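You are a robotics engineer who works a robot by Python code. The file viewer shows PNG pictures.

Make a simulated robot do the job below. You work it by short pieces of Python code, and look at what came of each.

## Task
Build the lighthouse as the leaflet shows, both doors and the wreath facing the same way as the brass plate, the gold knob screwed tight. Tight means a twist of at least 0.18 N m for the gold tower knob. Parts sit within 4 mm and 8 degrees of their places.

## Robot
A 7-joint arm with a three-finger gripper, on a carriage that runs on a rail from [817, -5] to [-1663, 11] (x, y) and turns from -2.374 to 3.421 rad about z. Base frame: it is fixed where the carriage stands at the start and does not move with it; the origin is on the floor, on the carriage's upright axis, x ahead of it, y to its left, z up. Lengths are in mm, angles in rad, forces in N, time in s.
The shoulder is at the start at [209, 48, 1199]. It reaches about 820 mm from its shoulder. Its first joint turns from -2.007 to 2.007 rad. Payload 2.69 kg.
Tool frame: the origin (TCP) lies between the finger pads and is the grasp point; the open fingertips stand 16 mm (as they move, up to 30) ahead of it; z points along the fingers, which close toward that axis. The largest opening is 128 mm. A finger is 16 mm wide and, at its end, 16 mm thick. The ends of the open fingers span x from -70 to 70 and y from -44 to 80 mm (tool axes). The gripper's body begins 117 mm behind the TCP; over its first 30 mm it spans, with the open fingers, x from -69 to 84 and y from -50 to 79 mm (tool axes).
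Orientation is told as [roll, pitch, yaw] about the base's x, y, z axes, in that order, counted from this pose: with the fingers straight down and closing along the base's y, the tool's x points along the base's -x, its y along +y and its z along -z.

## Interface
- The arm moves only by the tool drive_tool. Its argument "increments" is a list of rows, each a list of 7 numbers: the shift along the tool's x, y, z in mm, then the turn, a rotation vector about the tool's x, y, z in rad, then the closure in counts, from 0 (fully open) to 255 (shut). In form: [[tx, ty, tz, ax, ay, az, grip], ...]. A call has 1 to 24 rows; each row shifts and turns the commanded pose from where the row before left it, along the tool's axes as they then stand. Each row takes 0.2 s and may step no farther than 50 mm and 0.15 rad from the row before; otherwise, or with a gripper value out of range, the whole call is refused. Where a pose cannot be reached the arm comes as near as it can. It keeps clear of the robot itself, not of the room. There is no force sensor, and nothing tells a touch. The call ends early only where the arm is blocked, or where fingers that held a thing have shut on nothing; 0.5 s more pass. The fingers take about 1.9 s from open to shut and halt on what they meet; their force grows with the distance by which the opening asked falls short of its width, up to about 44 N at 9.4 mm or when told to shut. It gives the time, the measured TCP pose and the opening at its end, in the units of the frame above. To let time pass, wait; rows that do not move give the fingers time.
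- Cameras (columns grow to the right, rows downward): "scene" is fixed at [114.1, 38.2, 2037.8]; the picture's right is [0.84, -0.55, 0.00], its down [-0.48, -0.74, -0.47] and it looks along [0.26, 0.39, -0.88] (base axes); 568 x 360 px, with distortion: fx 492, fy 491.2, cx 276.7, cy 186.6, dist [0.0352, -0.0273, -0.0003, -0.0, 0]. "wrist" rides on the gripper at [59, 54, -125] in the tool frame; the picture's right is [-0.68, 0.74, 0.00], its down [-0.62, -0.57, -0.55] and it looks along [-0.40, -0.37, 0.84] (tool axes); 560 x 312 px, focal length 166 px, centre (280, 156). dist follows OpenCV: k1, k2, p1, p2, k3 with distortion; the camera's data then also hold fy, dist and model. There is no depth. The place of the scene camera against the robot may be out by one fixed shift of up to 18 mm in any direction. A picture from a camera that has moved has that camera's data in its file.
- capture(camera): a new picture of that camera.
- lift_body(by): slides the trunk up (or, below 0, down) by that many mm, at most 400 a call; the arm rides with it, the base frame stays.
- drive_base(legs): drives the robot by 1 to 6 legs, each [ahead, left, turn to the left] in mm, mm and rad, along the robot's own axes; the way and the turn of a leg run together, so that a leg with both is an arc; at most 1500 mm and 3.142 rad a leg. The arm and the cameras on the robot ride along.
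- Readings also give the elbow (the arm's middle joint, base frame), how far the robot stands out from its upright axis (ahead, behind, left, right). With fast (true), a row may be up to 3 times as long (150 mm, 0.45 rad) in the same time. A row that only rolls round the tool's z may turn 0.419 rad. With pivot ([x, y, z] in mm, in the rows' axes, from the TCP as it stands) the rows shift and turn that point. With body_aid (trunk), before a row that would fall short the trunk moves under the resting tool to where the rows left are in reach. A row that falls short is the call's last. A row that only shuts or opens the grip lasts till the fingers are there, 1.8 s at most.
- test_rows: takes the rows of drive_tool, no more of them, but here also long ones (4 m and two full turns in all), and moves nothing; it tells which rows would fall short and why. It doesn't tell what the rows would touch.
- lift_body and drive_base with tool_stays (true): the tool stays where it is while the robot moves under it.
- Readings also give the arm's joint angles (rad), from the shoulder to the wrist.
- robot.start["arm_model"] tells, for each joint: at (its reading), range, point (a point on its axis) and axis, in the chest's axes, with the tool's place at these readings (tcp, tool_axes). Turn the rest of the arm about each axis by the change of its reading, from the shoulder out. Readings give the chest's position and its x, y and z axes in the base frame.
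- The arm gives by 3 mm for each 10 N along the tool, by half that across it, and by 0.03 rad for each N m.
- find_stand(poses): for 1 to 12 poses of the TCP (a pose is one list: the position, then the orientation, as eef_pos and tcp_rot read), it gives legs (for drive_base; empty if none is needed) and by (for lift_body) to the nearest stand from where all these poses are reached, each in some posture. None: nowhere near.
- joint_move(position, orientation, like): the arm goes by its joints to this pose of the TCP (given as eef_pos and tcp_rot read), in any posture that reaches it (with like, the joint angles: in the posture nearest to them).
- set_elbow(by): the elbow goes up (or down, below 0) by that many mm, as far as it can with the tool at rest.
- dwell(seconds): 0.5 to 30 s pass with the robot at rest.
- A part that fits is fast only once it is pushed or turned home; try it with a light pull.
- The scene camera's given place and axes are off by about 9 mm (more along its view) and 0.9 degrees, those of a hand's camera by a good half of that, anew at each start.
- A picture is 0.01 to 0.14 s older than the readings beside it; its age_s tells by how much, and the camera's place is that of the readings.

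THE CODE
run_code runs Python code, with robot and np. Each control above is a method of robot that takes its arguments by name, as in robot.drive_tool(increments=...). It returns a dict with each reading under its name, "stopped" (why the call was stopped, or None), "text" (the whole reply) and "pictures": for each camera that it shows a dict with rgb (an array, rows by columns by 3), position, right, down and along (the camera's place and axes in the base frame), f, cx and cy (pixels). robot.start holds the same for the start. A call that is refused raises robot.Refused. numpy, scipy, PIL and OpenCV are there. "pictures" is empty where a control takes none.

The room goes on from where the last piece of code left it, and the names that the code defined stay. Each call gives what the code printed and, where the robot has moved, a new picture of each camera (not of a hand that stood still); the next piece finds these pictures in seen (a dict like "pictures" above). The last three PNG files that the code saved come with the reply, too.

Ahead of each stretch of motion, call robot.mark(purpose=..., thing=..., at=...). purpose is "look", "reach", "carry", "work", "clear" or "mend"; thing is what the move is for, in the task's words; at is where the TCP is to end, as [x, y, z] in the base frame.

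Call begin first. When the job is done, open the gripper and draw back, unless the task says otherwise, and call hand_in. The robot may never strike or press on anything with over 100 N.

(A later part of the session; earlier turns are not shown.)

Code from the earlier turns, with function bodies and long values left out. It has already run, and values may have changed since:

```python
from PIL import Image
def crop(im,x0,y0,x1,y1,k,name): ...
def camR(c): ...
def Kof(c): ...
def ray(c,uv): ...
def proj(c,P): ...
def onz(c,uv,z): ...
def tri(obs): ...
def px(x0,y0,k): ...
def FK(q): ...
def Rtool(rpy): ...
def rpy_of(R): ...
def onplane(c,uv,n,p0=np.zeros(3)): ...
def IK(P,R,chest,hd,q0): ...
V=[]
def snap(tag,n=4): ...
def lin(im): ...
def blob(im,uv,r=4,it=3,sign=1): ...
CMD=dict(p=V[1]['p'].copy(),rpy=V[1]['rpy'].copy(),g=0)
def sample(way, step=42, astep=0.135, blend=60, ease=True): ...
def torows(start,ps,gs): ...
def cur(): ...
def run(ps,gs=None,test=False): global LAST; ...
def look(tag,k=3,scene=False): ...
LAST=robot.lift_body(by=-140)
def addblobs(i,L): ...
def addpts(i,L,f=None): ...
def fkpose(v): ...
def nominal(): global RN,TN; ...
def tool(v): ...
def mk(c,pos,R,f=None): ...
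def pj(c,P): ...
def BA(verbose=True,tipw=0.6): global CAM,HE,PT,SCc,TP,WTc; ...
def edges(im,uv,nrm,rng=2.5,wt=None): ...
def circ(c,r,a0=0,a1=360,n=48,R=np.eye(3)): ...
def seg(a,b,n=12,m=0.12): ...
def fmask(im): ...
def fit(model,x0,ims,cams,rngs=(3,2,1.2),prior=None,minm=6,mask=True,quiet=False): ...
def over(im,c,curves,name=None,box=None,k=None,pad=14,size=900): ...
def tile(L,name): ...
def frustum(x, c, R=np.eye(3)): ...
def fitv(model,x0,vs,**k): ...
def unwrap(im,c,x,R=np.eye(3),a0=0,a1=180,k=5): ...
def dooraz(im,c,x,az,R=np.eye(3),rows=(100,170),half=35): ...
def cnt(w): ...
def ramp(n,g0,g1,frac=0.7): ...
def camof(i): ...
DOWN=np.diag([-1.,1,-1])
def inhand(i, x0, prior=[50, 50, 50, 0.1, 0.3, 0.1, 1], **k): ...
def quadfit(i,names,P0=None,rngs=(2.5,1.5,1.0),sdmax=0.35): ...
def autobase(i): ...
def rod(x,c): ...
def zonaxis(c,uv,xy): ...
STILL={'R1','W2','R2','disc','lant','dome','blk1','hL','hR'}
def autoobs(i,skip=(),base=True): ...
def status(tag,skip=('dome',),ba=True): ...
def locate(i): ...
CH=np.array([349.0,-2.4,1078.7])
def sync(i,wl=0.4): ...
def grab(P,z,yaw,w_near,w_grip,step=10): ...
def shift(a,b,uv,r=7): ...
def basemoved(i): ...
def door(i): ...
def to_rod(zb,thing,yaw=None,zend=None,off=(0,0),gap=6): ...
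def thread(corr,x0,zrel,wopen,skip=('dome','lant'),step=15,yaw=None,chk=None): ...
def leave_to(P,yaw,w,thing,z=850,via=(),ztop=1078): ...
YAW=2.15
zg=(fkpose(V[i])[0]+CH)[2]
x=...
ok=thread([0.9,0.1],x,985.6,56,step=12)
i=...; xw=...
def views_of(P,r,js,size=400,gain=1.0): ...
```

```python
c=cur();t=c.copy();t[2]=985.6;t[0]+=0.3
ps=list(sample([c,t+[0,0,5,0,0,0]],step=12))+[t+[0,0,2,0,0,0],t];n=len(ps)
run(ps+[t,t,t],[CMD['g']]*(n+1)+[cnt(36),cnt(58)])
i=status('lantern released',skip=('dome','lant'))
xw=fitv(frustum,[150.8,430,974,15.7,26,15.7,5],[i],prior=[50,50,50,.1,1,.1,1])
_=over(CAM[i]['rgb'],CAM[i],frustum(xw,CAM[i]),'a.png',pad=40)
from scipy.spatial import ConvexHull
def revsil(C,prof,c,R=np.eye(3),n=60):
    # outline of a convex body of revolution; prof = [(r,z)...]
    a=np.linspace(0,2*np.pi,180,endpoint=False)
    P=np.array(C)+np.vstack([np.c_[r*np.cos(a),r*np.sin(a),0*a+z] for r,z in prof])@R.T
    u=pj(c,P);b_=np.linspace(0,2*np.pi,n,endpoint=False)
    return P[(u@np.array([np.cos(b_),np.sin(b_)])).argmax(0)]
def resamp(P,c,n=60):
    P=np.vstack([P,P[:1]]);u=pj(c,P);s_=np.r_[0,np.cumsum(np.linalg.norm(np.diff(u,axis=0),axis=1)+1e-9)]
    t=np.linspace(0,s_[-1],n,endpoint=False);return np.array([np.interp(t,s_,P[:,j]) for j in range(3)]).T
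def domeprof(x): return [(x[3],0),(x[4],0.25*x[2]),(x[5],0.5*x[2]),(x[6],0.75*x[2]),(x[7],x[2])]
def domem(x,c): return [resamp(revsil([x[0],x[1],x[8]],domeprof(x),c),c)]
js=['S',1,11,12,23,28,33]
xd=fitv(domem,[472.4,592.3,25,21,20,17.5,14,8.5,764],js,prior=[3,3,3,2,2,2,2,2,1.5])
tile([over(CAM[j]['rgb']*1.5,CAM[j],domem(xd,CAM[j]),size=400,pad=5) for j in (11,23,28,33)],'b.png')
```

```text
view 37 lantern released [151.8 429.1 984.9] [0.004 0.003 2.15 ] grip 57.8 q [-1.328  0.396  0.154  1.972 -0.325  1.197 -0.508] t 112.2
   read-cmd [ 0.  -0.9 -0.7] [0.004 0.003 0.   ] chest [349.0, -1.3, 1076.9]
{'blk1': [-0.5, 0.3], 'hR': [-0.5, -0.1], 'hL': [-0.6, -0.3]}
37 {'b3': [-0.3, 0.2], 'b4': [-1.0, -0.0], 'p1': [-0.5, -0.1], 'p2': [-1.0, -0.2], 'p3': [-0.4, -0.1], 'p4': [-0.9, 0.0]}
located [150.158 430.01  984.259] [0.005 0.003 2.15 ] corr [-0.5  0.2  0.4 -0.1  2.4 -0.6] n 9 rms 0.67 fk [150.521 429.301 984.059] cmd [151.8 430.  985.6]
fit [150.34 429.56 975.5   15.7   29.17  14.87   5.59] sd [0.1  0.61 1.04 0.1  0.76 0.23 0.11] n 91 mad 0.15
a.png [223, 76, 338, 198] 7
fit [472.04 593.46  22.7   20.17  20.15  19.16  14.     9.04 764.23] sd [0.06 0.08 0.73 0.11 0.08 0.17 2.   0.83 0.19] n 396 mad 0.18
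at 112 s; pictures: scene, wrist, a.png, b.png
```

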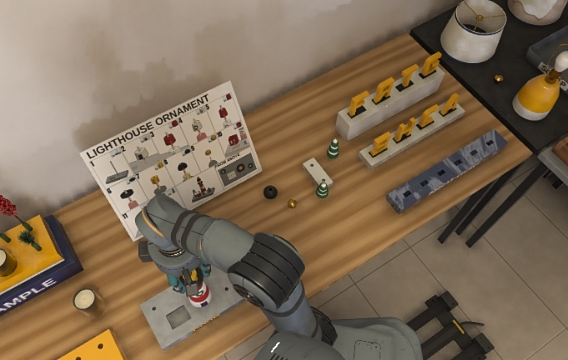

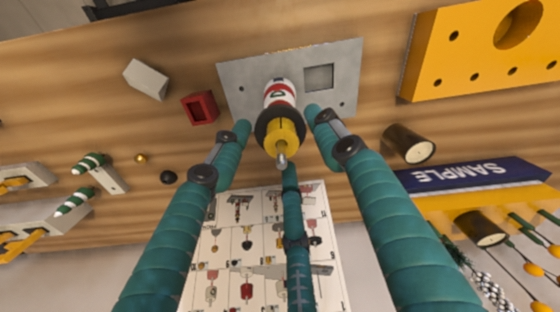

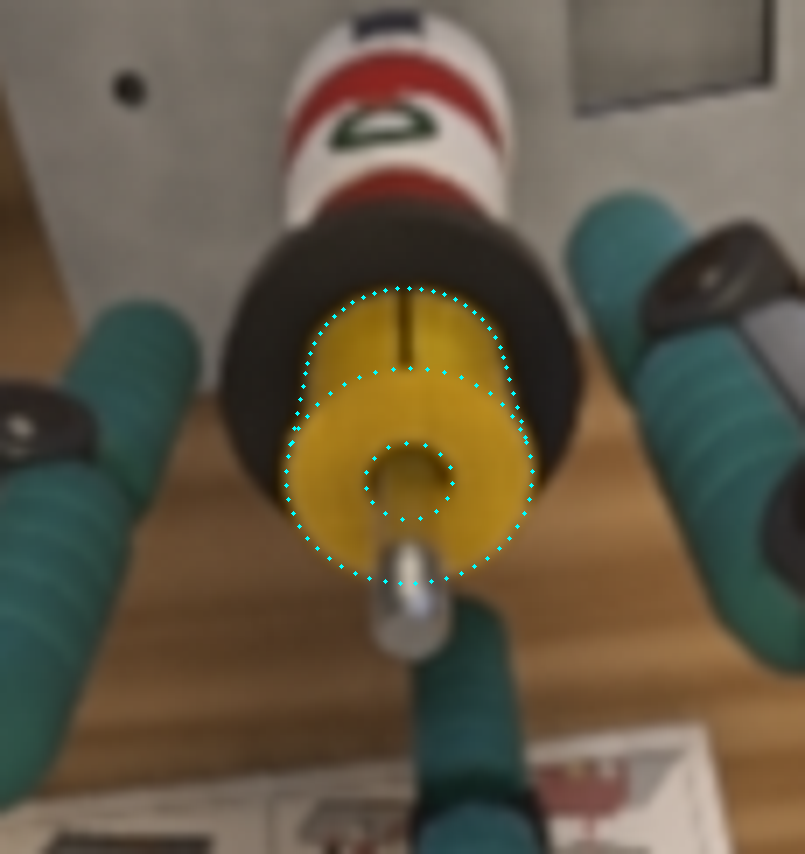

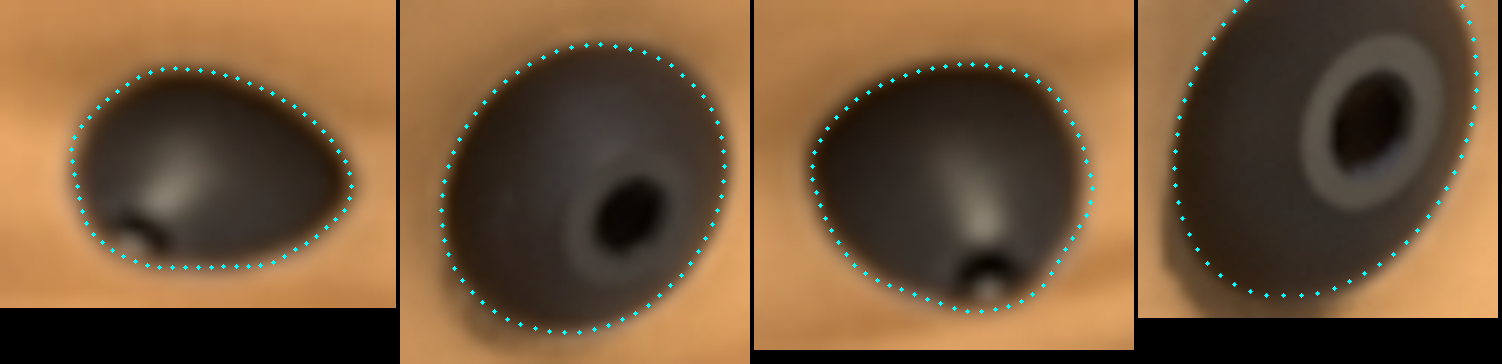

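```python
leave_to([472.2,593.0],YAW,62,'black dome',z=832,ztop=1070)
i=status('over dome',skip=('dome','hL','hR','p1','p2','p3','p4','b1','b2','b3','b4','lant'))
xw=fitv(domem,xd,[i],prior=[9,9,.3,.2,.2,.2,.2,.2,.2]);print(xw[:2]-TP[i][0][:2],onz(CAM[i],blob(CAM[i]['rgb'],pj(CAM[i],[*xw[:2],787.5])[0],6),787.5))
_=over(CAM[i]['rgb'],CAM[i],domem(xw,CAM[i]),'b.png',pad=20)
```

```text
17
view 38 over dome [472.8 591.7 829.3] [0.002 0.002 2.15 ] grip 61.2 q [-0.744  0.527  0.782  1.625 -0.225  0.859 -1.119] t 116.1
   read-cmd [ 0.6 -1.3 -2.7] [0.002 0.002 0.   ] chest [349.1, -1.2, 1077.0]
{'blk1': [-1.0, 0.6]}
38 {}
located [471.981 590.823 828.57 ] [ 0.001 -0.     2.15 ] corr [-0.7 -0.1 -0.7 -0.   0.8 -0.1] n 1 rms 0.73 fk [471.225 591.797 828.27 ] cmd [472.2 593.  832. ]
fit [472.02 592.63  22.74  20.09  20.34  18.82  14.     9.04 764.22] sd [0.09 0.25 0.3  0.19 0.13 0.22 0.2  0.2  0.2 ] n 60 mad 0.11
[0.037 1.805] [471.848 592.523 787.5  ]
b.png [243, 85, 318, 161] 11
at 116 s; pictures: scene, wrist, a.png, b.png
```

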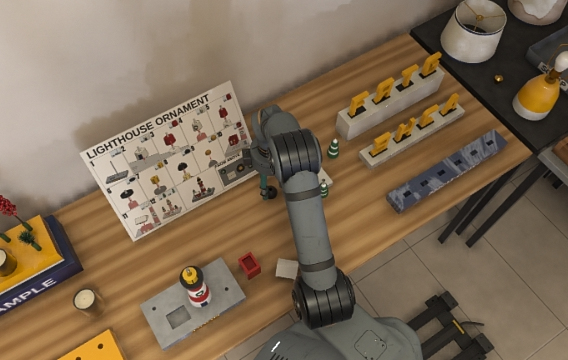

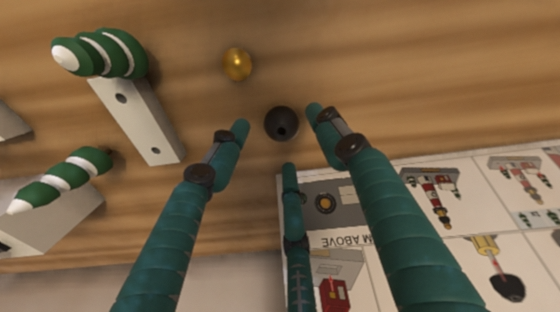

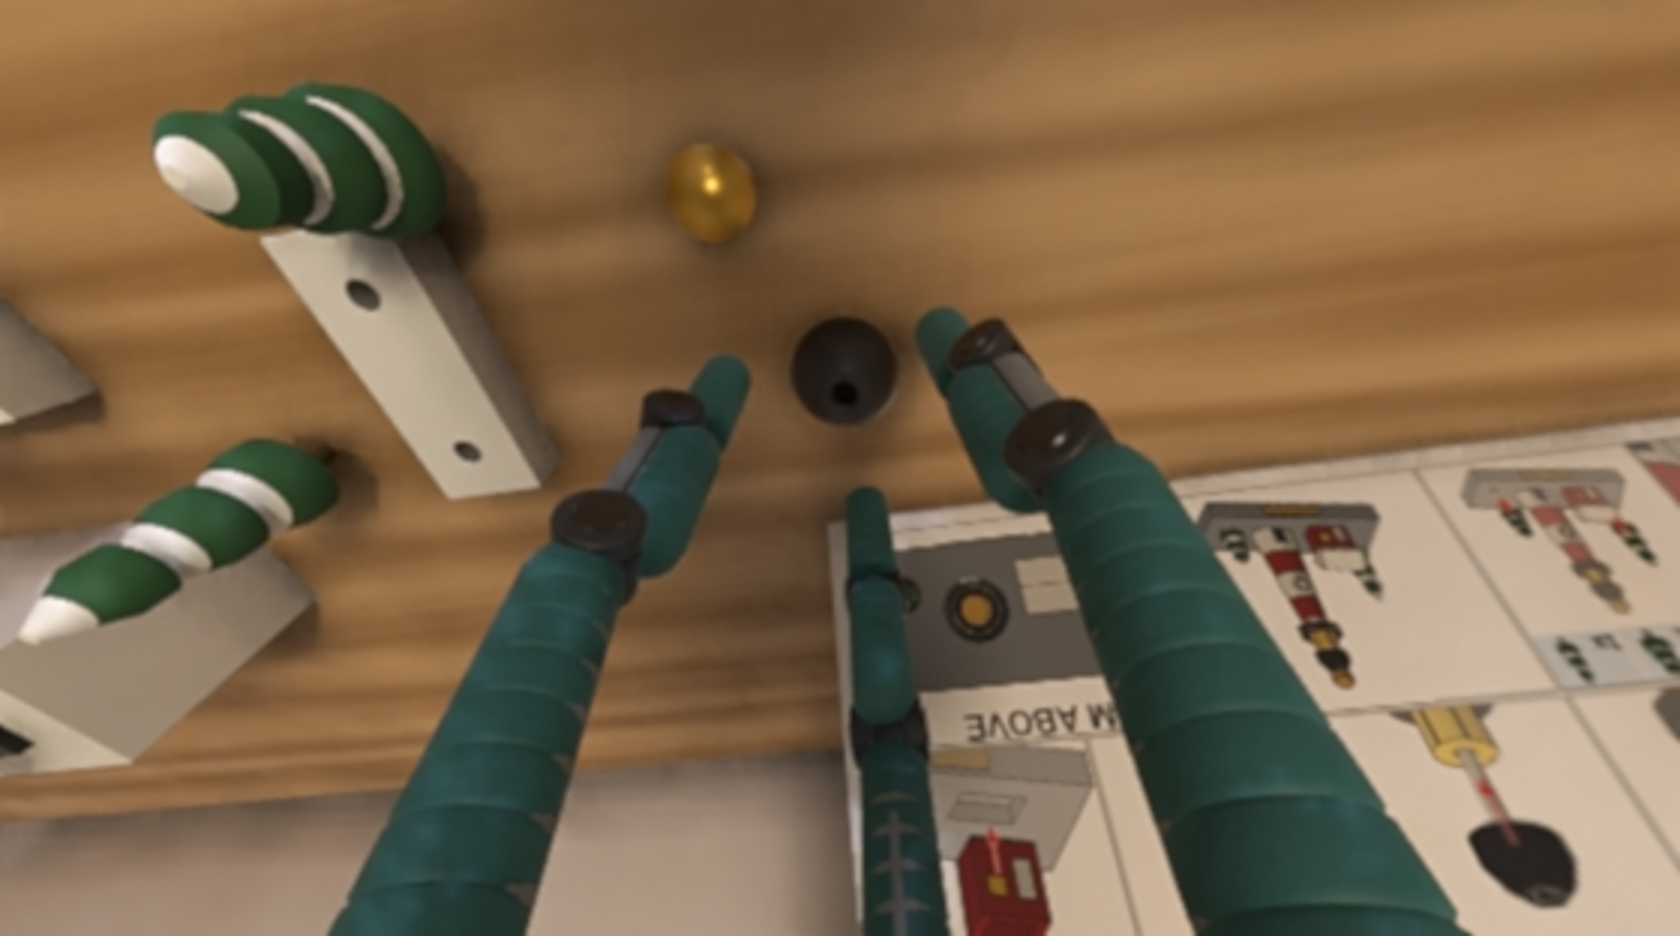

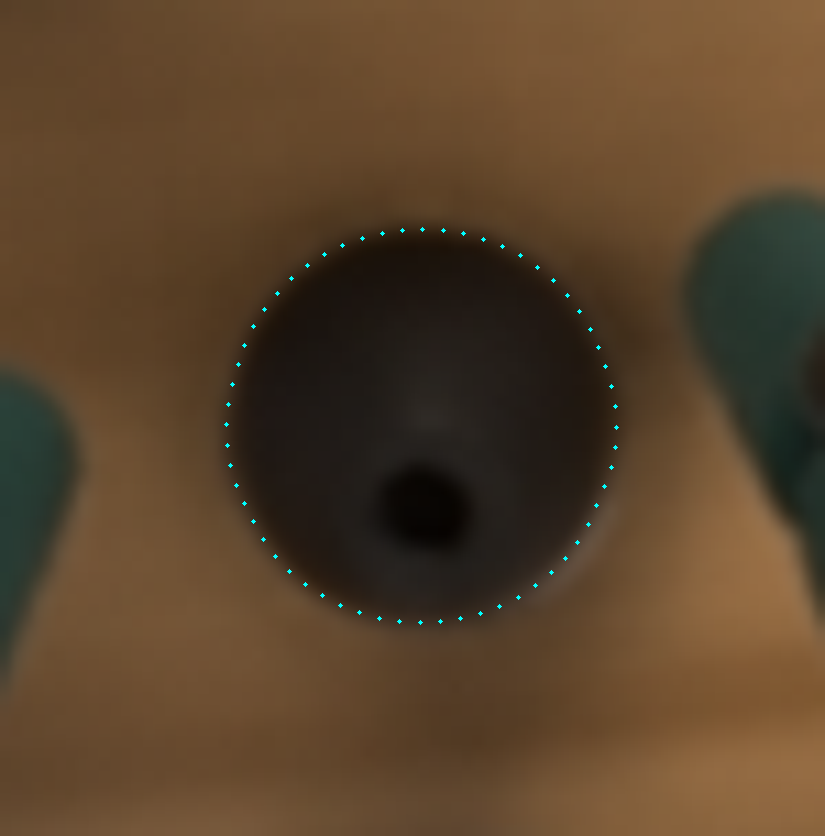

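```python
rel=xw[:2]-TP[i][0][:2];sync(i)
grab(CMD['p'][:2]+rel,795.2,YAW,49,33,step=8)
STILL.discard('dome')
i=status('dome gripped',ba=False)
def dome_in(i,x0):
    x=fit(lambda x,c:[resamp(revsil(x[:3],domeprof(xd),c,DOWN),c),circ([x[0],x[1],x[2]-x[3]],4.9,n=24)],x0,[V[i]['w']['rgb']],[WTc],prior=[.5,.5,20,1],minm=4);return x
x=dome_in(i,[0,0,31,23.5])
_=over(V[i]['w']['rgb']*1.5,WTc,[resamp(revsil(x[:3],domeprof(xd),WTc,DOWN),WTc),circ([x[0],x[1],x[2]-x[3]],4.9,n=24)],'a.png',pad=30)
zg=(fkpose(V[i])[0]+CH)[2];print('grip z',zg)
```

```text
sync [-0.389 -1.61  -3.425] [0.001 0.001 0.001]
view 39 dome gripped [471.  593.9 797.2] [0.    0.003 2.15 ] grip 41.2 q [-0.75   0.531  0.859  1.623 -0.201  0.77  -1.089] t 119.3
   read-cmd [-0.848  0.705  2.   ] [0.    0.003 0.   ] chest [349.0, -1.3, 1077.0]
fit [ 0.19 -0.01 34.82 24.06] sd [0.18 0.23 0.68 0.4 ] n 65 mad 0.16
a.png [230, 82, 331, 183] 8
grip z 797.0176867433295
at 119 s; pictures: scene, wrist, a.png
```

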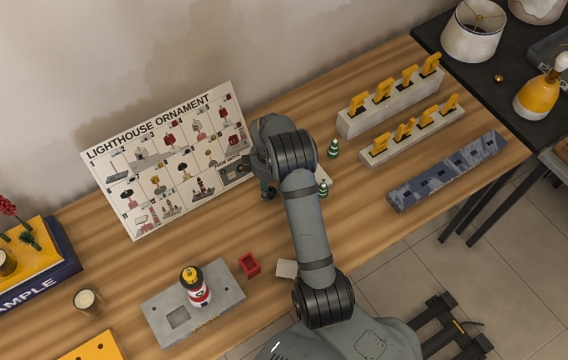

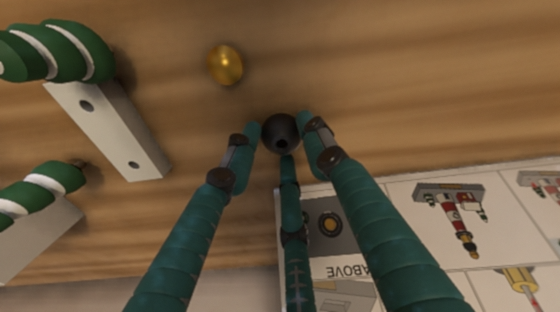

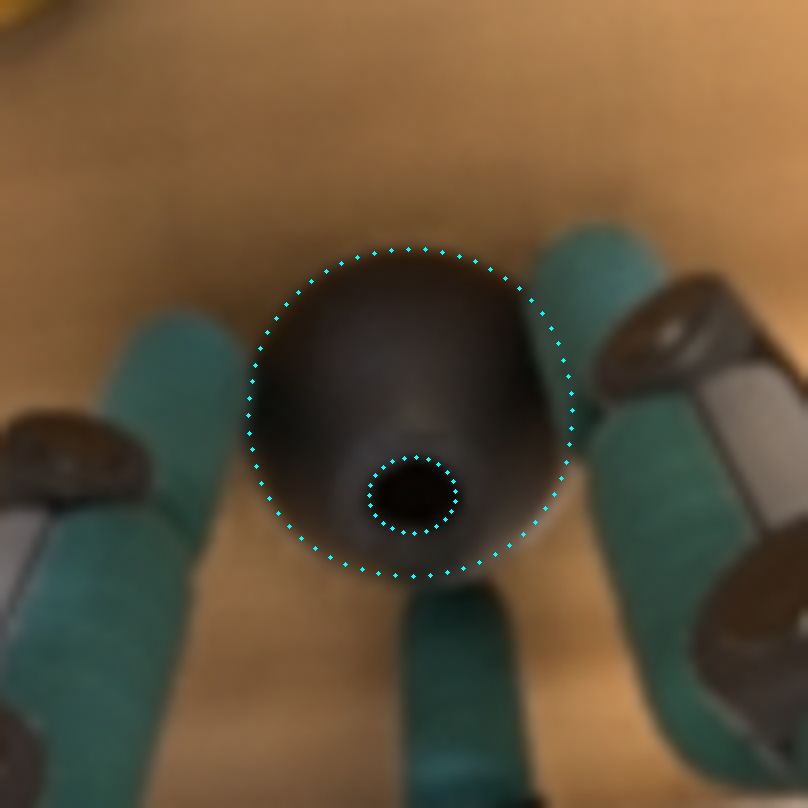

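```python
CMD['p']=CMD['p']+[-0.3,0.5,1.7]
to_rod(34.3,'black dome',zend=1009,off=(0.6,0))
i=status('dome over rod');x=dome_in(i,x)
```

```text
18
view 40 dome over rod [ 149.6  429.2 1046.1] [0.    0.003 2.15 ] grip 41.2 q [-1.279  0.316  0.084  1.787 -0.44   1.511 -0.586] t 123.3
   read-cmd [-1.6 -0.7 -1.2] [0.    0.003 0.   ] chest [348.9, -1.2, 1076.6]
{'blk1': [-0.3, 0.7], 'hR': [-0.1, 0.2], 'hL': [0.0, -0.1]}
40 {'b1': [-0.0, -0.3], 'b2': [0.1, 0.3], 'b3': [-0.0, 0.2], 'b4': [-0.3, 0.0], 'p1': [0.2, 0.1], 'p2': [-0.1, -0.1], 'p3': [-0.0, 0.1], 'p4': [-0.2, 0.1]}
located [ 148.501  430.111 1046.294] [0.002 0.001 2.15 ] corr [ 0.4  0.1 -0.4 -0.6  2.  -1.5] n 11 rms 0.6 fk [ 149.438  429.117 1046.516] cmd [ 151.2  429.9 1047.3]
fit [-0.13 -0.07 35.24 23.97] sd [0.18 0.16 0.5  0.38] n 66 mad 0.19
at 123 s; pictures: scene, wrist, a.png
```

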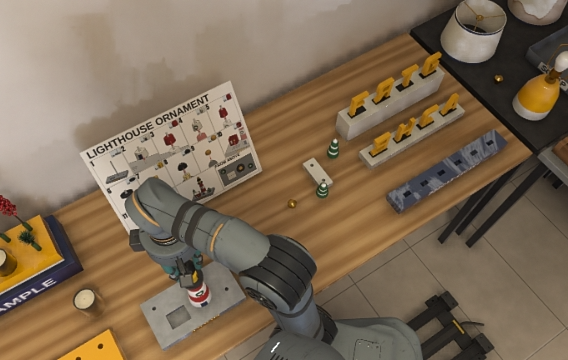

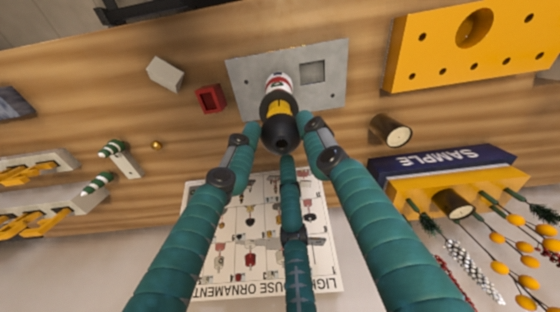

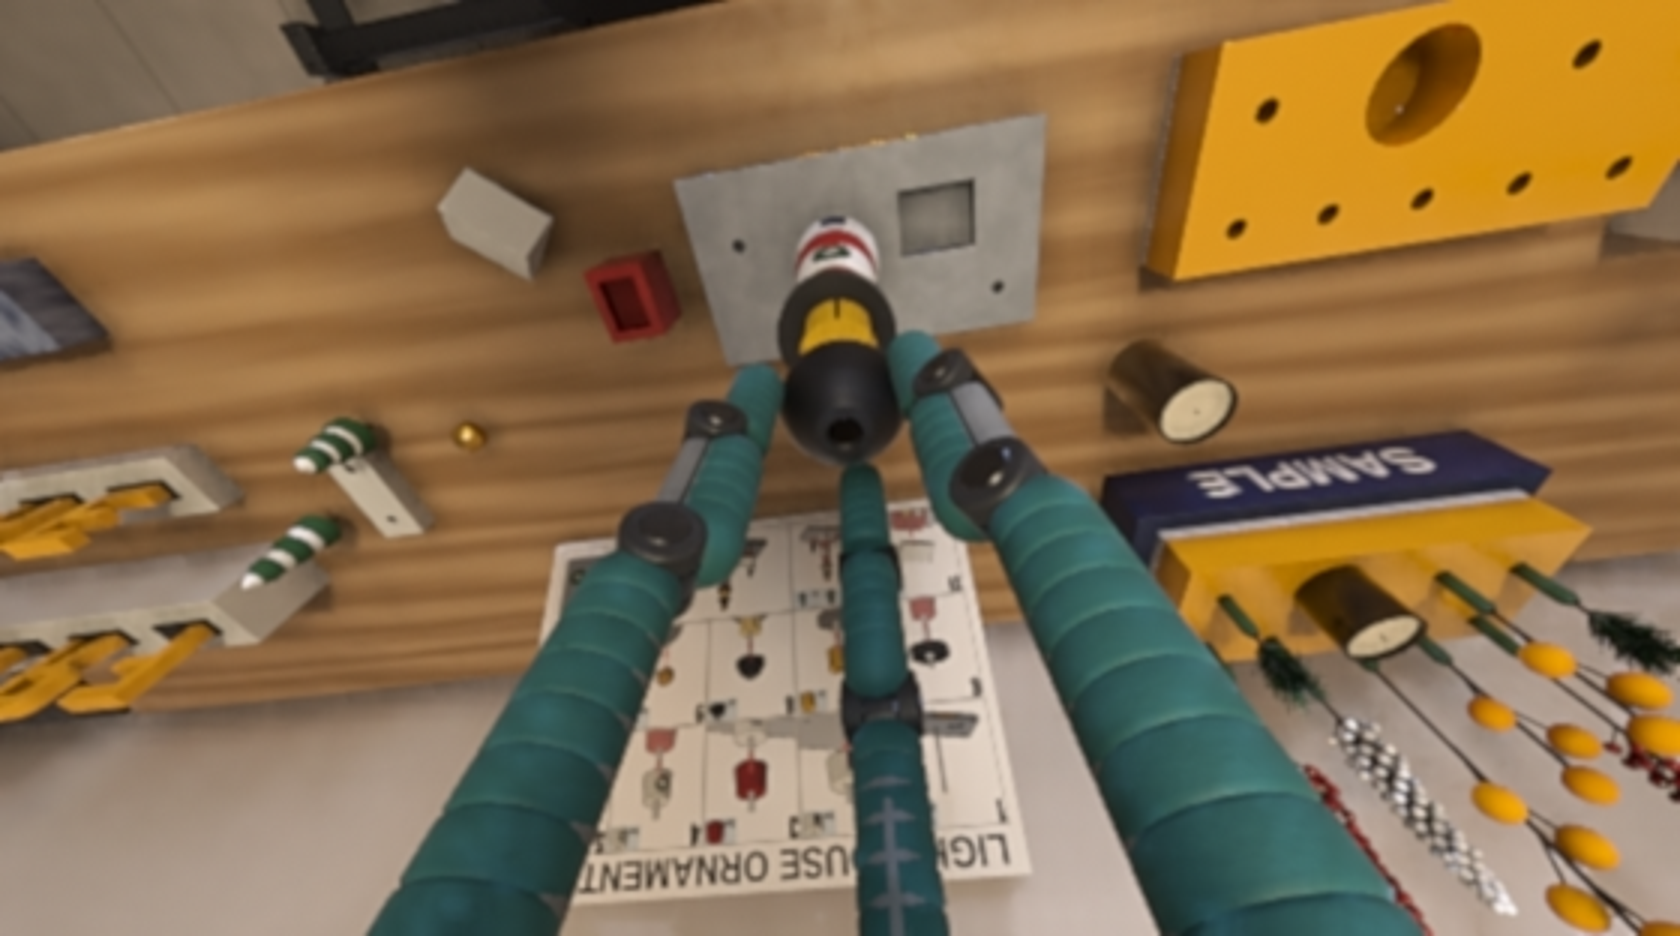

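```python
def zest(i): return 0.4*TP[i][0][2]+0.3*(fkpose(V[i])[0]+CH)[2]+0.3*V[i]['p'][2]
i0=i;c=cur()+[1.7,0.1,0,0,0,0]
run([c+[0,0,-z,0,0,0] for z in (1.5,4,8,12,16)])
i=status('on tip');x2=dome_in(i,x);print(zest(i)-zest(i0))
if abs(zest(i)-zest(i0)+16)<2.5 and abs(x2[2]-x[2])<1:
    c=cur();t=c.copy();t[2]=1009.8
    ps=list(sample([c,t+[0,0,4,0,0,0]],step=8))+[t+[0,0,1.5,0,0,0],t];n=len(ps)
    run(ps+[t,t,t],[CMD['g']]*(n+1)+[cnt(46),cnt(60)])
    i=status('dome released')
    crop(V[i]['w']['rgb']*1.3,235,65,325,170,10,'a.png')
def knobprof(x): return [(x[3],0),(x[4],x[5]),(x[6],(x[5]+x[2])/2),(x[7],x[2])]
def knobm(x,c): return [resamp(revsil([x[0],x[1],764],knobprof(x),c),c)]
js=['S',1,2,11,12,13,18,19,23,28,38,39]
def yel(im):
    a=np.asarray(im,np.float32);g=(a[...,1]-a[...,2])/(a[...,1]+a[...,2]+5)*300;return np.dstack([g,a[...,1]*.5,a[...,2]*.5])
xk=fit(knobm,[503,524.5,21,10,13,11,10,3],[yel(CAM[j]['rgb']) for j in js],[CAM[j] for j in js],prior=[3,3,3,2,2,2,2,2],mask=False)
tile([over(CAM[j]['rgb']*1.3,CAM[j],knobm(xk,CAM[j]),size=400,pad=5) for j in (12,13,28,39)],'b.png')
a_=np.clip(V[13]['w']['rgb'][250:312,245:290],0,255).astype(np.uint8)[::-1,::-1];Image.fromarray(a_).resize((45*16,62*12),Image.BICUBIC).save('c.png')
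```

```text
view 41 on tip [ 151.5  430.  1031.1] [0.    0.003 2.15 ] grip 41.2 q [-1.312  0.374  0.098  1.836 -0.41   1.431 -0.579] t 124.8
   read-cmd [-1.4  0.  -0.2] [0.    0.003 0.   ] chest [348.9, -1.4, 1077.2]
{'blk1': [-1.0, 0.6], 'hR': [-1.5, 0.3], 'hL': [-1.6, -0.2]}
41 {'b1': [-1.7, -0.2], 'b2': [-1.0, 0.2], 'b3': [-1.5, 0.3], 'b4': [-2.2, 0.4], 'p1': [-1.3, 0.0], 'p2': [-1.5, 0.1], 'p3': [-1.7, 0.2], 'p4': [-1.7, 0.2]}
located [ 150.772  430.157 1031.641] [ 0.002 -0.001  2.15 ] corr [-2.1  0.   0.5  0.1  3.6 -1.6] n 11 rms 1.07 fk [ 151.895  429.728 1031.061] cmd [ 152.9  430.  1031.3]
fit [-0.05  0.02 35.05 23.99] sd [0.19 0.18 0.51 0.37] n 64 mad 0.18
-14.997479634961337
view 42 dome released [ 153.   429.8 1010.5] [ 0.004 -0.001  2.151] grip 60.0 q [-1.316  0.386  0.117  1.904 -0.368  1.321 -0.552] t 127.3
   read-cmd [ 0.1 -0.2  0.7] [ 0.004 -0.001  0.001] chest [349.0, -1.3, 1077.2]
{'blk1': [-0.9, 0.3], 'hR': [-1.2, 0.1], 'hL': [-1.1, -0.1]}
42 {'b3': [-1.1, 0.0], 'b4': [-1.6, 0.3], 'p1': [-1.1, -0.1], 'p2': [-1.0, -0.1], 'p3': [-1.6, 0.0], 'p4': [-1.4, 0.2]}
located [ 152.195  430.735 1010.304] [ 0.005 -0.     2.151] corr [-1.6  0.2  0.3  0.2  2.3 -0.5] n 9 rms 0.86 fk [ 152.841  430.369 1009.989] cmd [ 152.9  430.  1009.8]
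fit [502.88 526.34  18.89   9.5   13.25   9.94  11.66   3.  ] sd [0.07 0.05 0.31 0.16 0.04 0.28 0.01 2.  ] n 608 mad 0.4
at 127 s; pictures: scene, wrist, a.png, b.png, c.png
```

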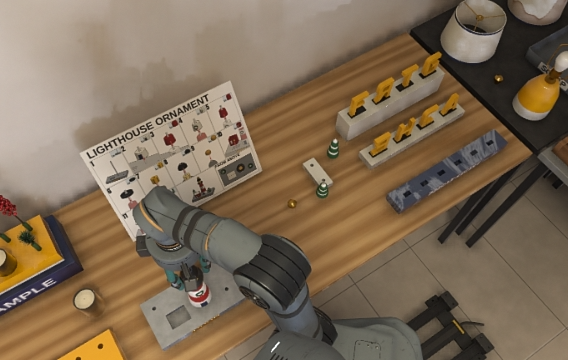

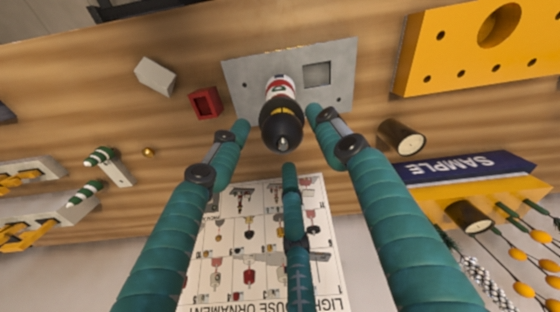

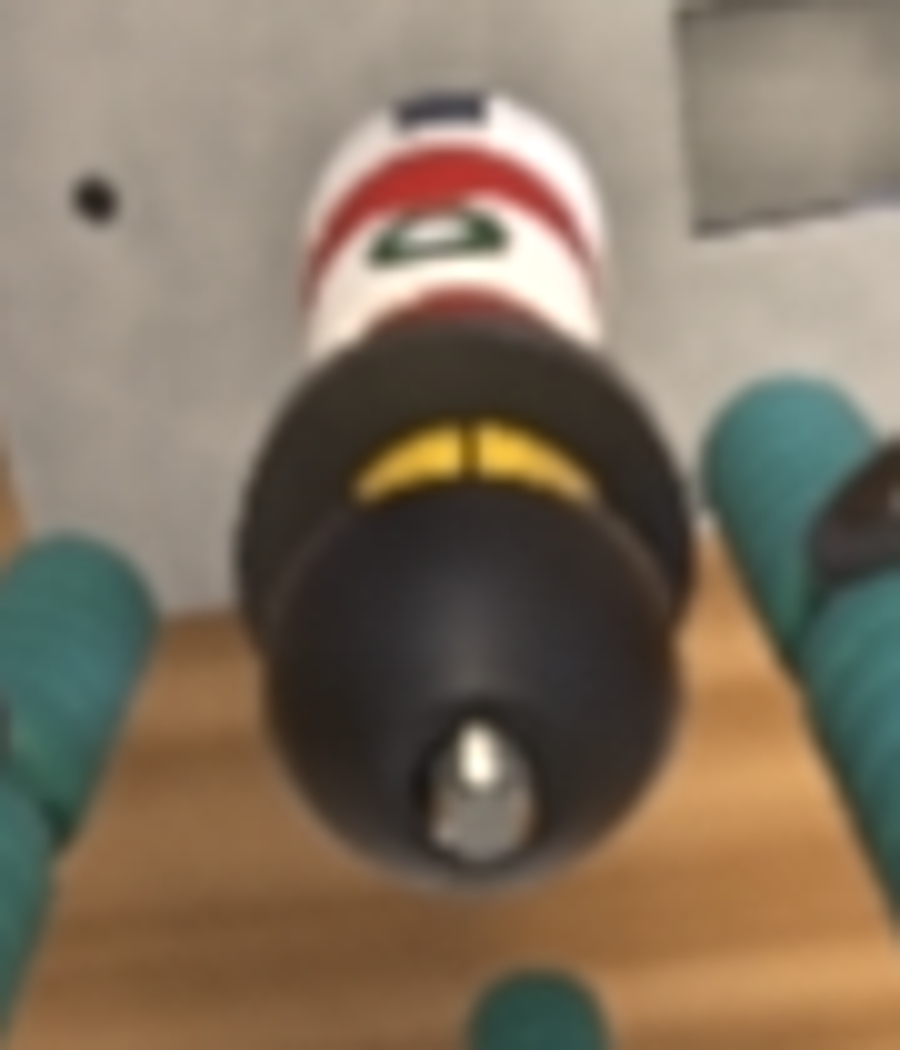

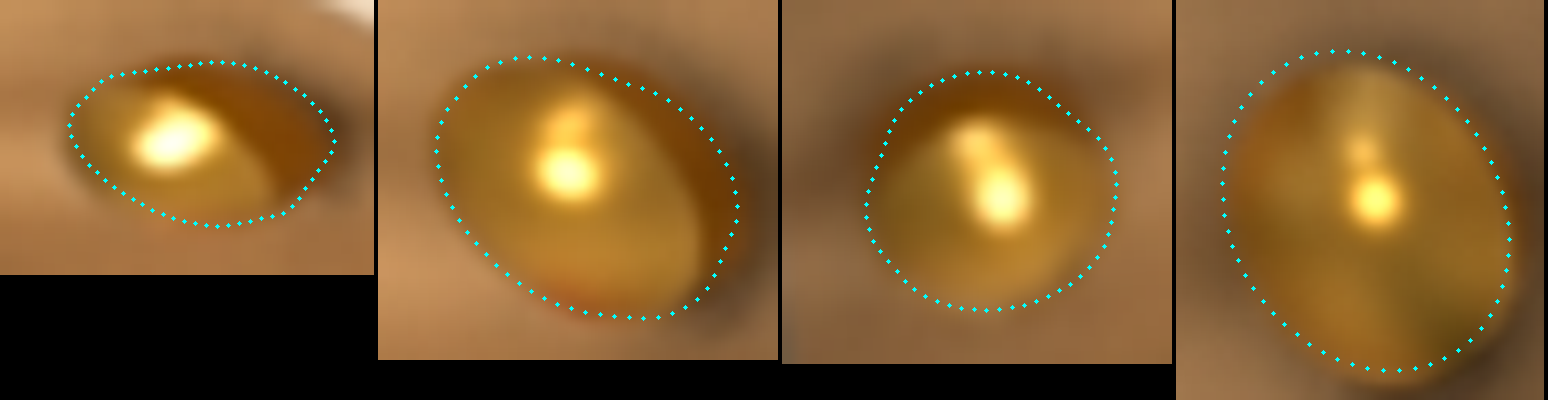

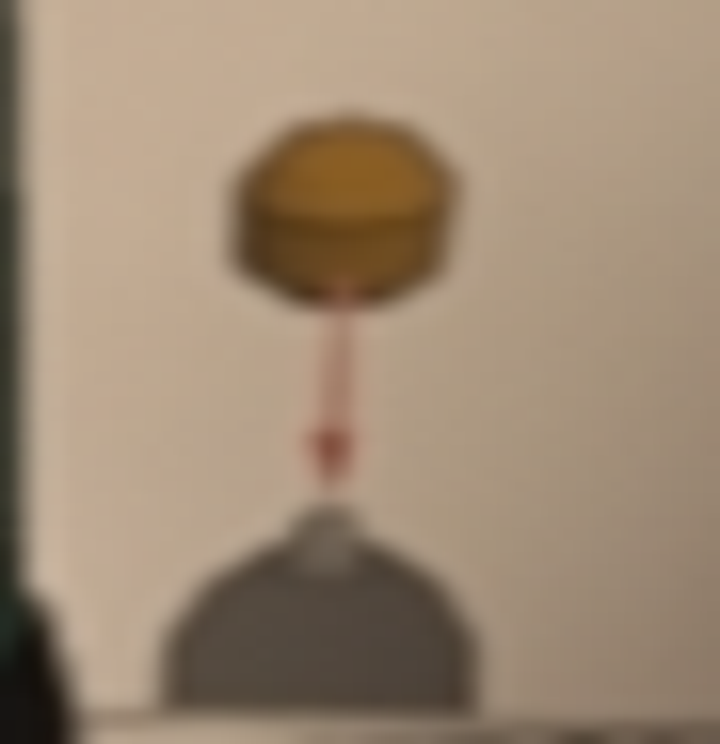

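```python
xdw=fitv(lambda x,c:[resamp(revsil(x[:3],domeprof(xd),c),c)],[150.8,430,975],[42],minm=3)
print('tip',zonaxis(CAM[42],px(235,65,10)(483,828),[150.7,430.1]))
YAW=3.3
leave_to([502.9,526.2],YAW,50,'gold tower knob',z=830,ztop=1070)
i=status('over knob',skip=('dome','hL','hR','p1','p2','p3','p4','b1','b2','b3','b4','lant'))
KP=[(12.3,0),(13.2,3),(13.3,10.5),(11.3,14.8),(7.5,18),(2,20)]
def knobw(i,x0,prior=[9,9,.5]): return fit(lambda x,c:[resamp(revsil(x[:3],KP,c),c)],x0,[yel(CAM[i]['rgb'])],[CAM[i]],prior=prior,mask=False)
xw=knobw(i,[503,526,764]);print(xw-TP[i][0])
_=over(CAM[i]['rgb'],CAM[i],[resamp(revsil(xw,KP,CAM[i]),CAM[i])],'b.png',pad=20)
```

```text
fit [150.88 429.6  975.74] sd [0.12 0.26 0.52] n 55 mad 0.23
tip [ 150.829  430.086 1007.446]
16
view 43 over knob [504.2 524.1 831. ] [ 0.     0.003 -2.982] grip 49.6 q [-0.471  0.286  0.607  2.016 -0.159  0.6   -2.224] t 130.9
   read-cmd [ 1.3 -2.1  1. ] [0.    0.003 0.001] chest [349.0, -1.3, 1076.7]
{}
43 {}
located [503.181 526.016 830.112] [-0.     0.003 -2.984] corr [0. 0. 0. 0. 0. 0.] n 0 rms 0.0 fk [503.45  525.063 829.507] cmd [502.9 526.2 830. ]
fit [499.54 529.2  758.26] sd [0.39 0.24 0.95] n 59 mad 0.12
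[ -3.638   3.185 -71.852]
b.png [248, 92, 311, 156] 14
at 131 s; pictures: scene, wrist, a.png, b.png
```

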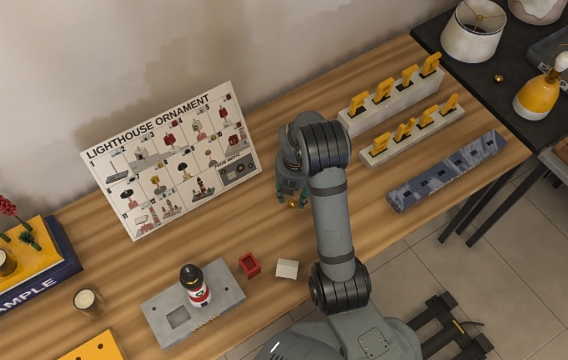

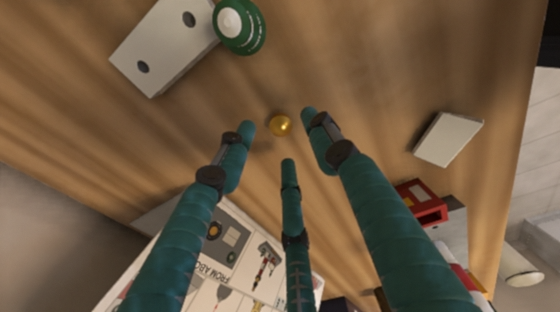

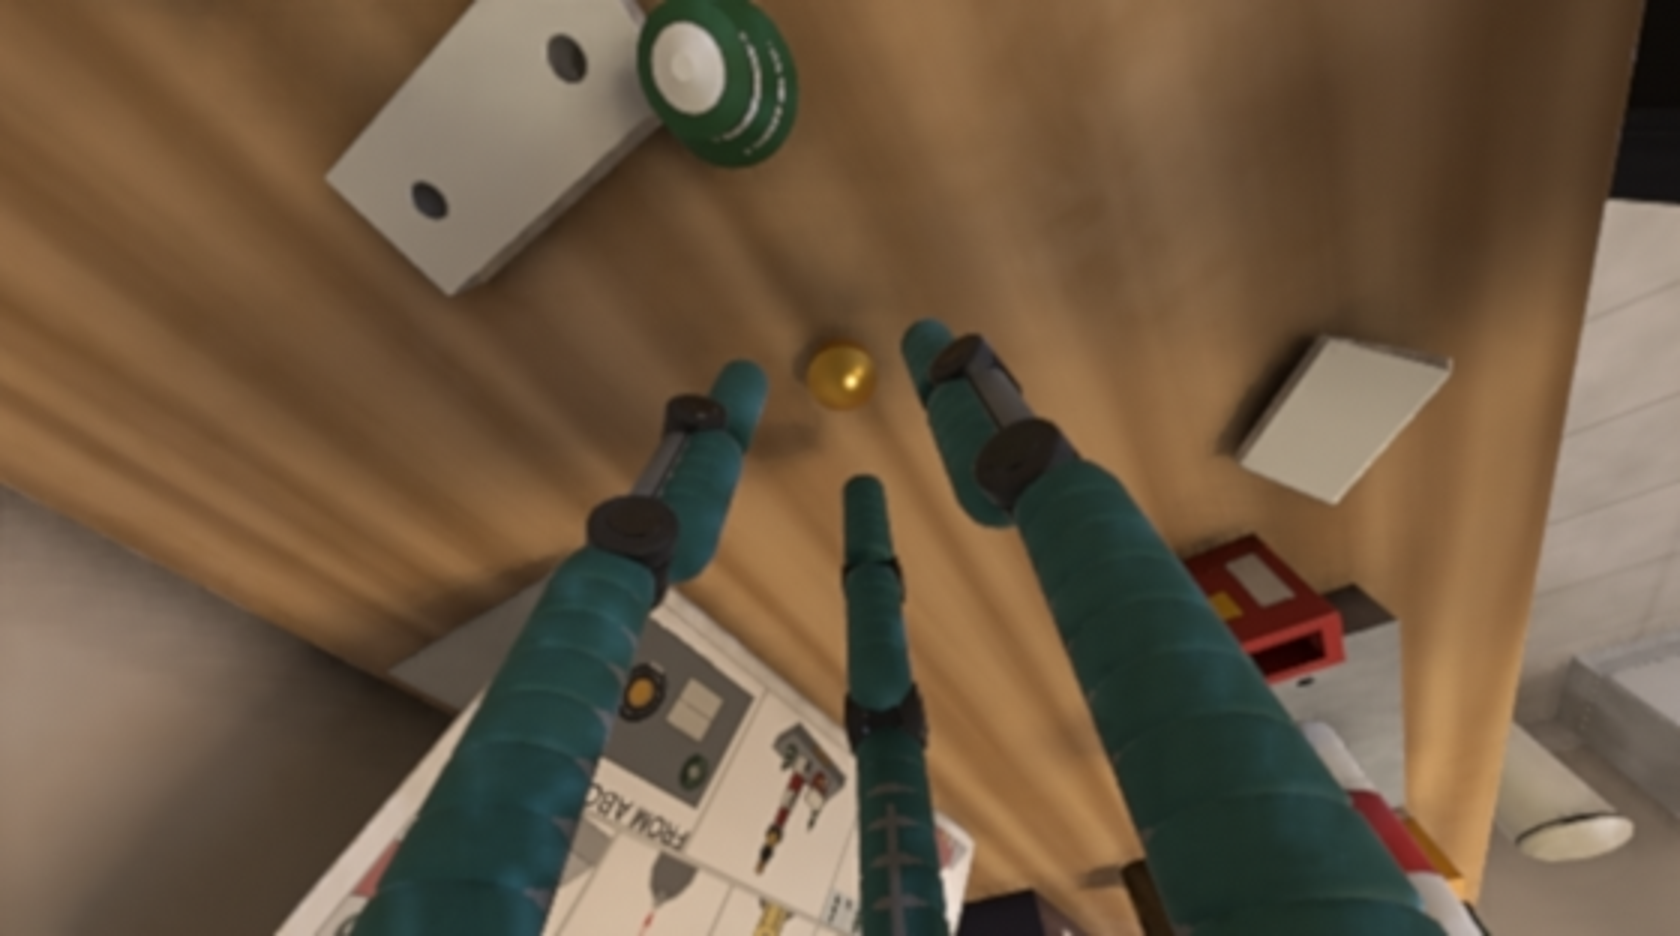

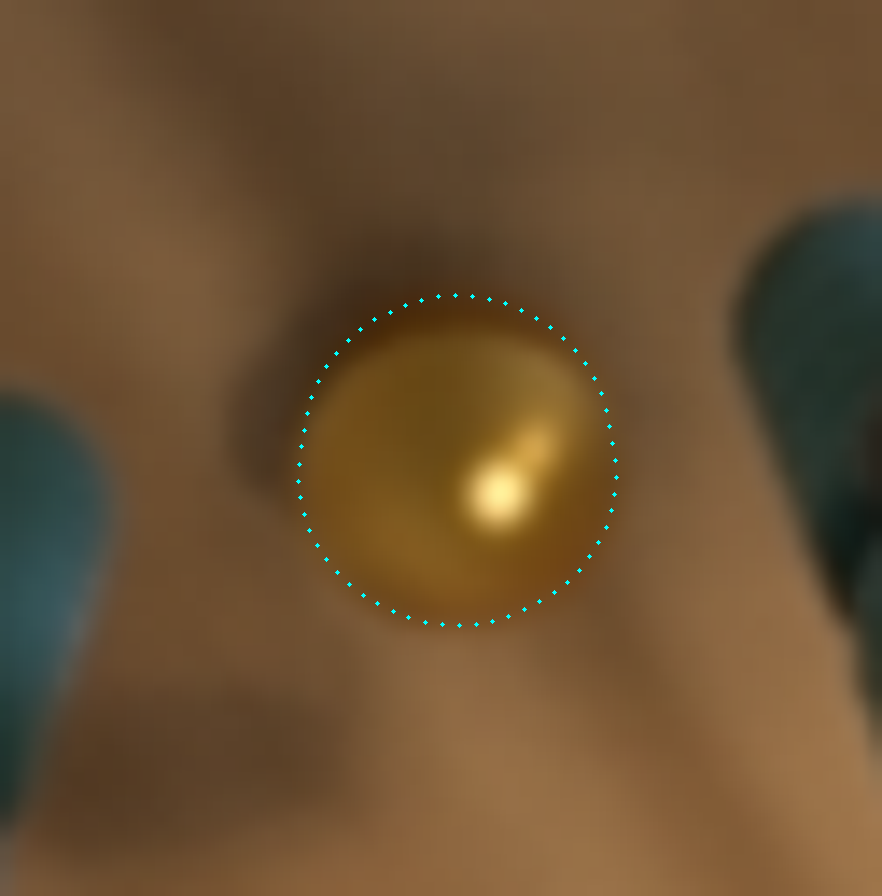

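```python
KP=[(r*0.972,z) for r,z in KP]
xw=knobw(i,[503,526,763.5],prior=[9,9,.05]);rel=(xw-TP[i][0])[:2];print(rel)
grab(CMD['p'][:2]+rel,794.4,YAW,34,19.5,step=8)
i=status('knob gripped',ba=False)
def knob_in(i,x0,prior=[.4,.4,20]): return fit(lambda x,c:[resamp(revsil(x[:3],KP,c,DOWN),c)],x0,[V[i]['w']['rgb']],[WTc],prior=prior,minm=3)
x=knob_in(i,[0,0,31.])
_=over(V[i]['w']['rgb']*1.4,WTc,[resamp(revsil(x[:3],KP,WTc,DOWN),WTc)],'a.png',pad=30)
print('grip z',zest(i))
```

```text
fit [501.49 527.98 763.5 ] sd [0.1  0.1  0.05] n 59 mad 0.11
[-1.695  1.968]
view 44 knob gripped [502.6 528.3 794.3] [ 0.002  0.001 -2.982] grip 25.6 q [-0.478  0.288  0.712  2.012 -0.129  0.483 -2.185] t 133.9
   read-cmd [ 1.395  0.132 -0.1  ] [0.002 0.001 0.001] chest [349.0, -1.3, 1076.7]
fit [ 1.44  0.11 26.58] sd [0.29 0.38 0.83] n 30 mad 0.14
a.png [236, 93, 324, 182] 10
grip z 794.5346479002933
at 134 s; pictures: scene, wrist, a.png
```

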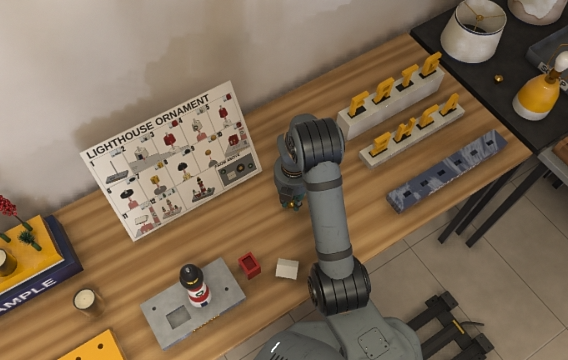

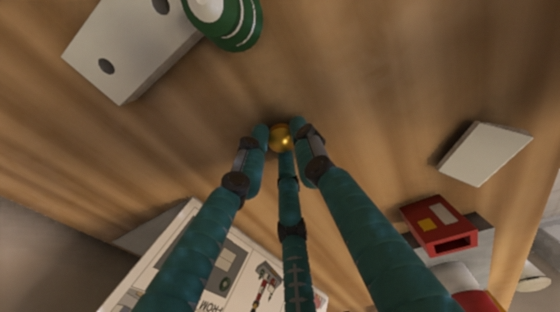

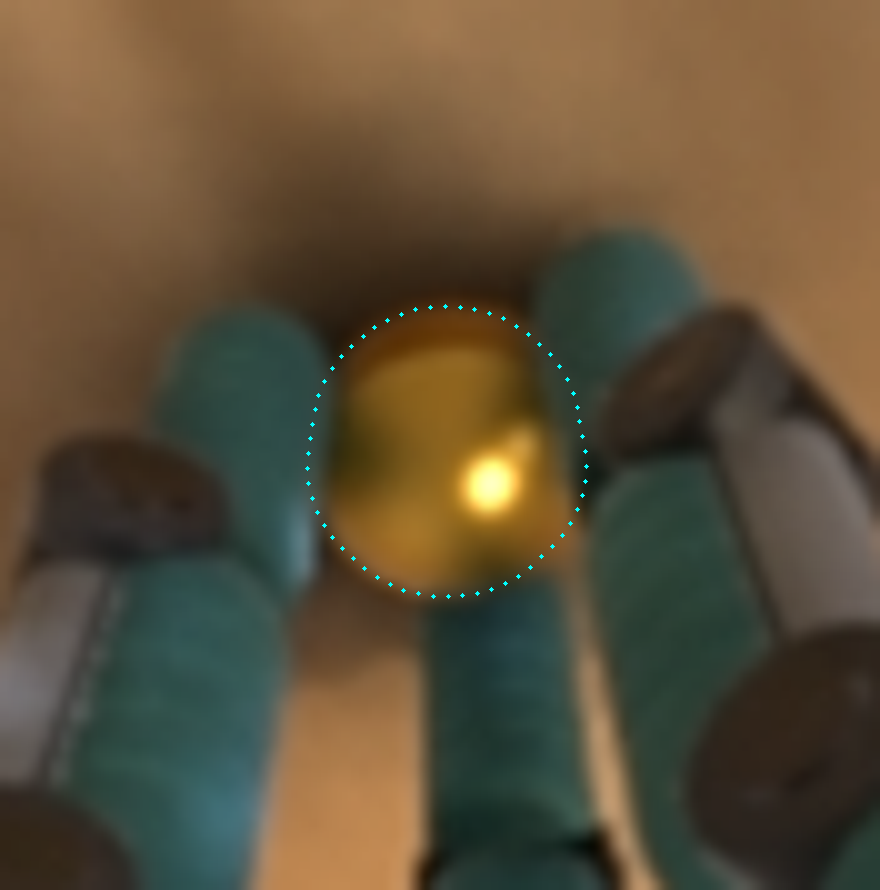

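```python
CMD['p']=CMD['p']+[0.3,0,0]
to_rod(30.7,'gold tower knob',yaw=4.42,zend=1036,off=(1.2,0),gap=5)
i=status('knob over rod');x=knob_in(i,[0,0,30.],prior=[.1,.1,20]);print(LAST['text'])
_=over(V[i]['w']['rgb']*1.2,WTc,[resamp(revsil(x[:3],KP,WTc,DOWN),WTc)],'b.png',pad=40)
```

```text
18
view 45 knob over rod [ 151.8  428.7 1042.8] [ 0.005  0.003 -1.866] grip 25.6 q [-0.979 -0.145  0.066  1.822 -0.436  1.489 -2.681] t 137.9
   read-cmd [ 0.  -1.2  0.1] [ 0.005  0.003 -0.003] chest [349.0, -1.2, 1076.5]
{'hR': [-0.1, -0.3], 'hL': [-0.1, -0.1]}
45 {'b1': [-0.4, 0.4], 'b2': [-0.0, 0.0], 'b3': [-0.1, -0.2], 'b4': [1.3, -2.1]}
located [ 151.635  428.801 1043.257] [ 0.004  0.002 -1.866] corr [-0.1 -0.1  0.1 -0.5  0.2 -0.9] n 6 rms 1.94 fk [ 151.443  428.487 1043.579] cmd [ 151.8  429.9 1042.7]
fit [ 1.    0.04 28.1 ] sd [0.19 0.12 0.42] n 33 mad 0.17
clock: 137.9
eef_pos: [151.8, 428.7, 1042.8]
tcp_rot: [0.005, 0.003, -1.866]
grip_width: 25.6
joint angles: [-0.979, -0.145, 0.066, 1.822, -0.436, 1.489, -2.681]
elbow: [279.5, 236.5, 1360.9]
joints allow a turn about the tool's z of: [5.76, -0.349]
trunk travel left (down, up): [-696.0, 294.0]
robot x, y, heading: [349.3, -5.8, 1.041]
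stands out: [444.0, 1215.0, 1987.0, 648.0]
chest position: [349.0, -1.2, 1076.5]
chest axes: [[0.5047, 0.8633, -0.0001], [-0.8633, 0.5047, 0.0], [0.0, 0.0001, 1.0]]
b.png [226, 82, 334, 191] 8
at 138 s; pictures: scene, wrist, a.png, b.png
```

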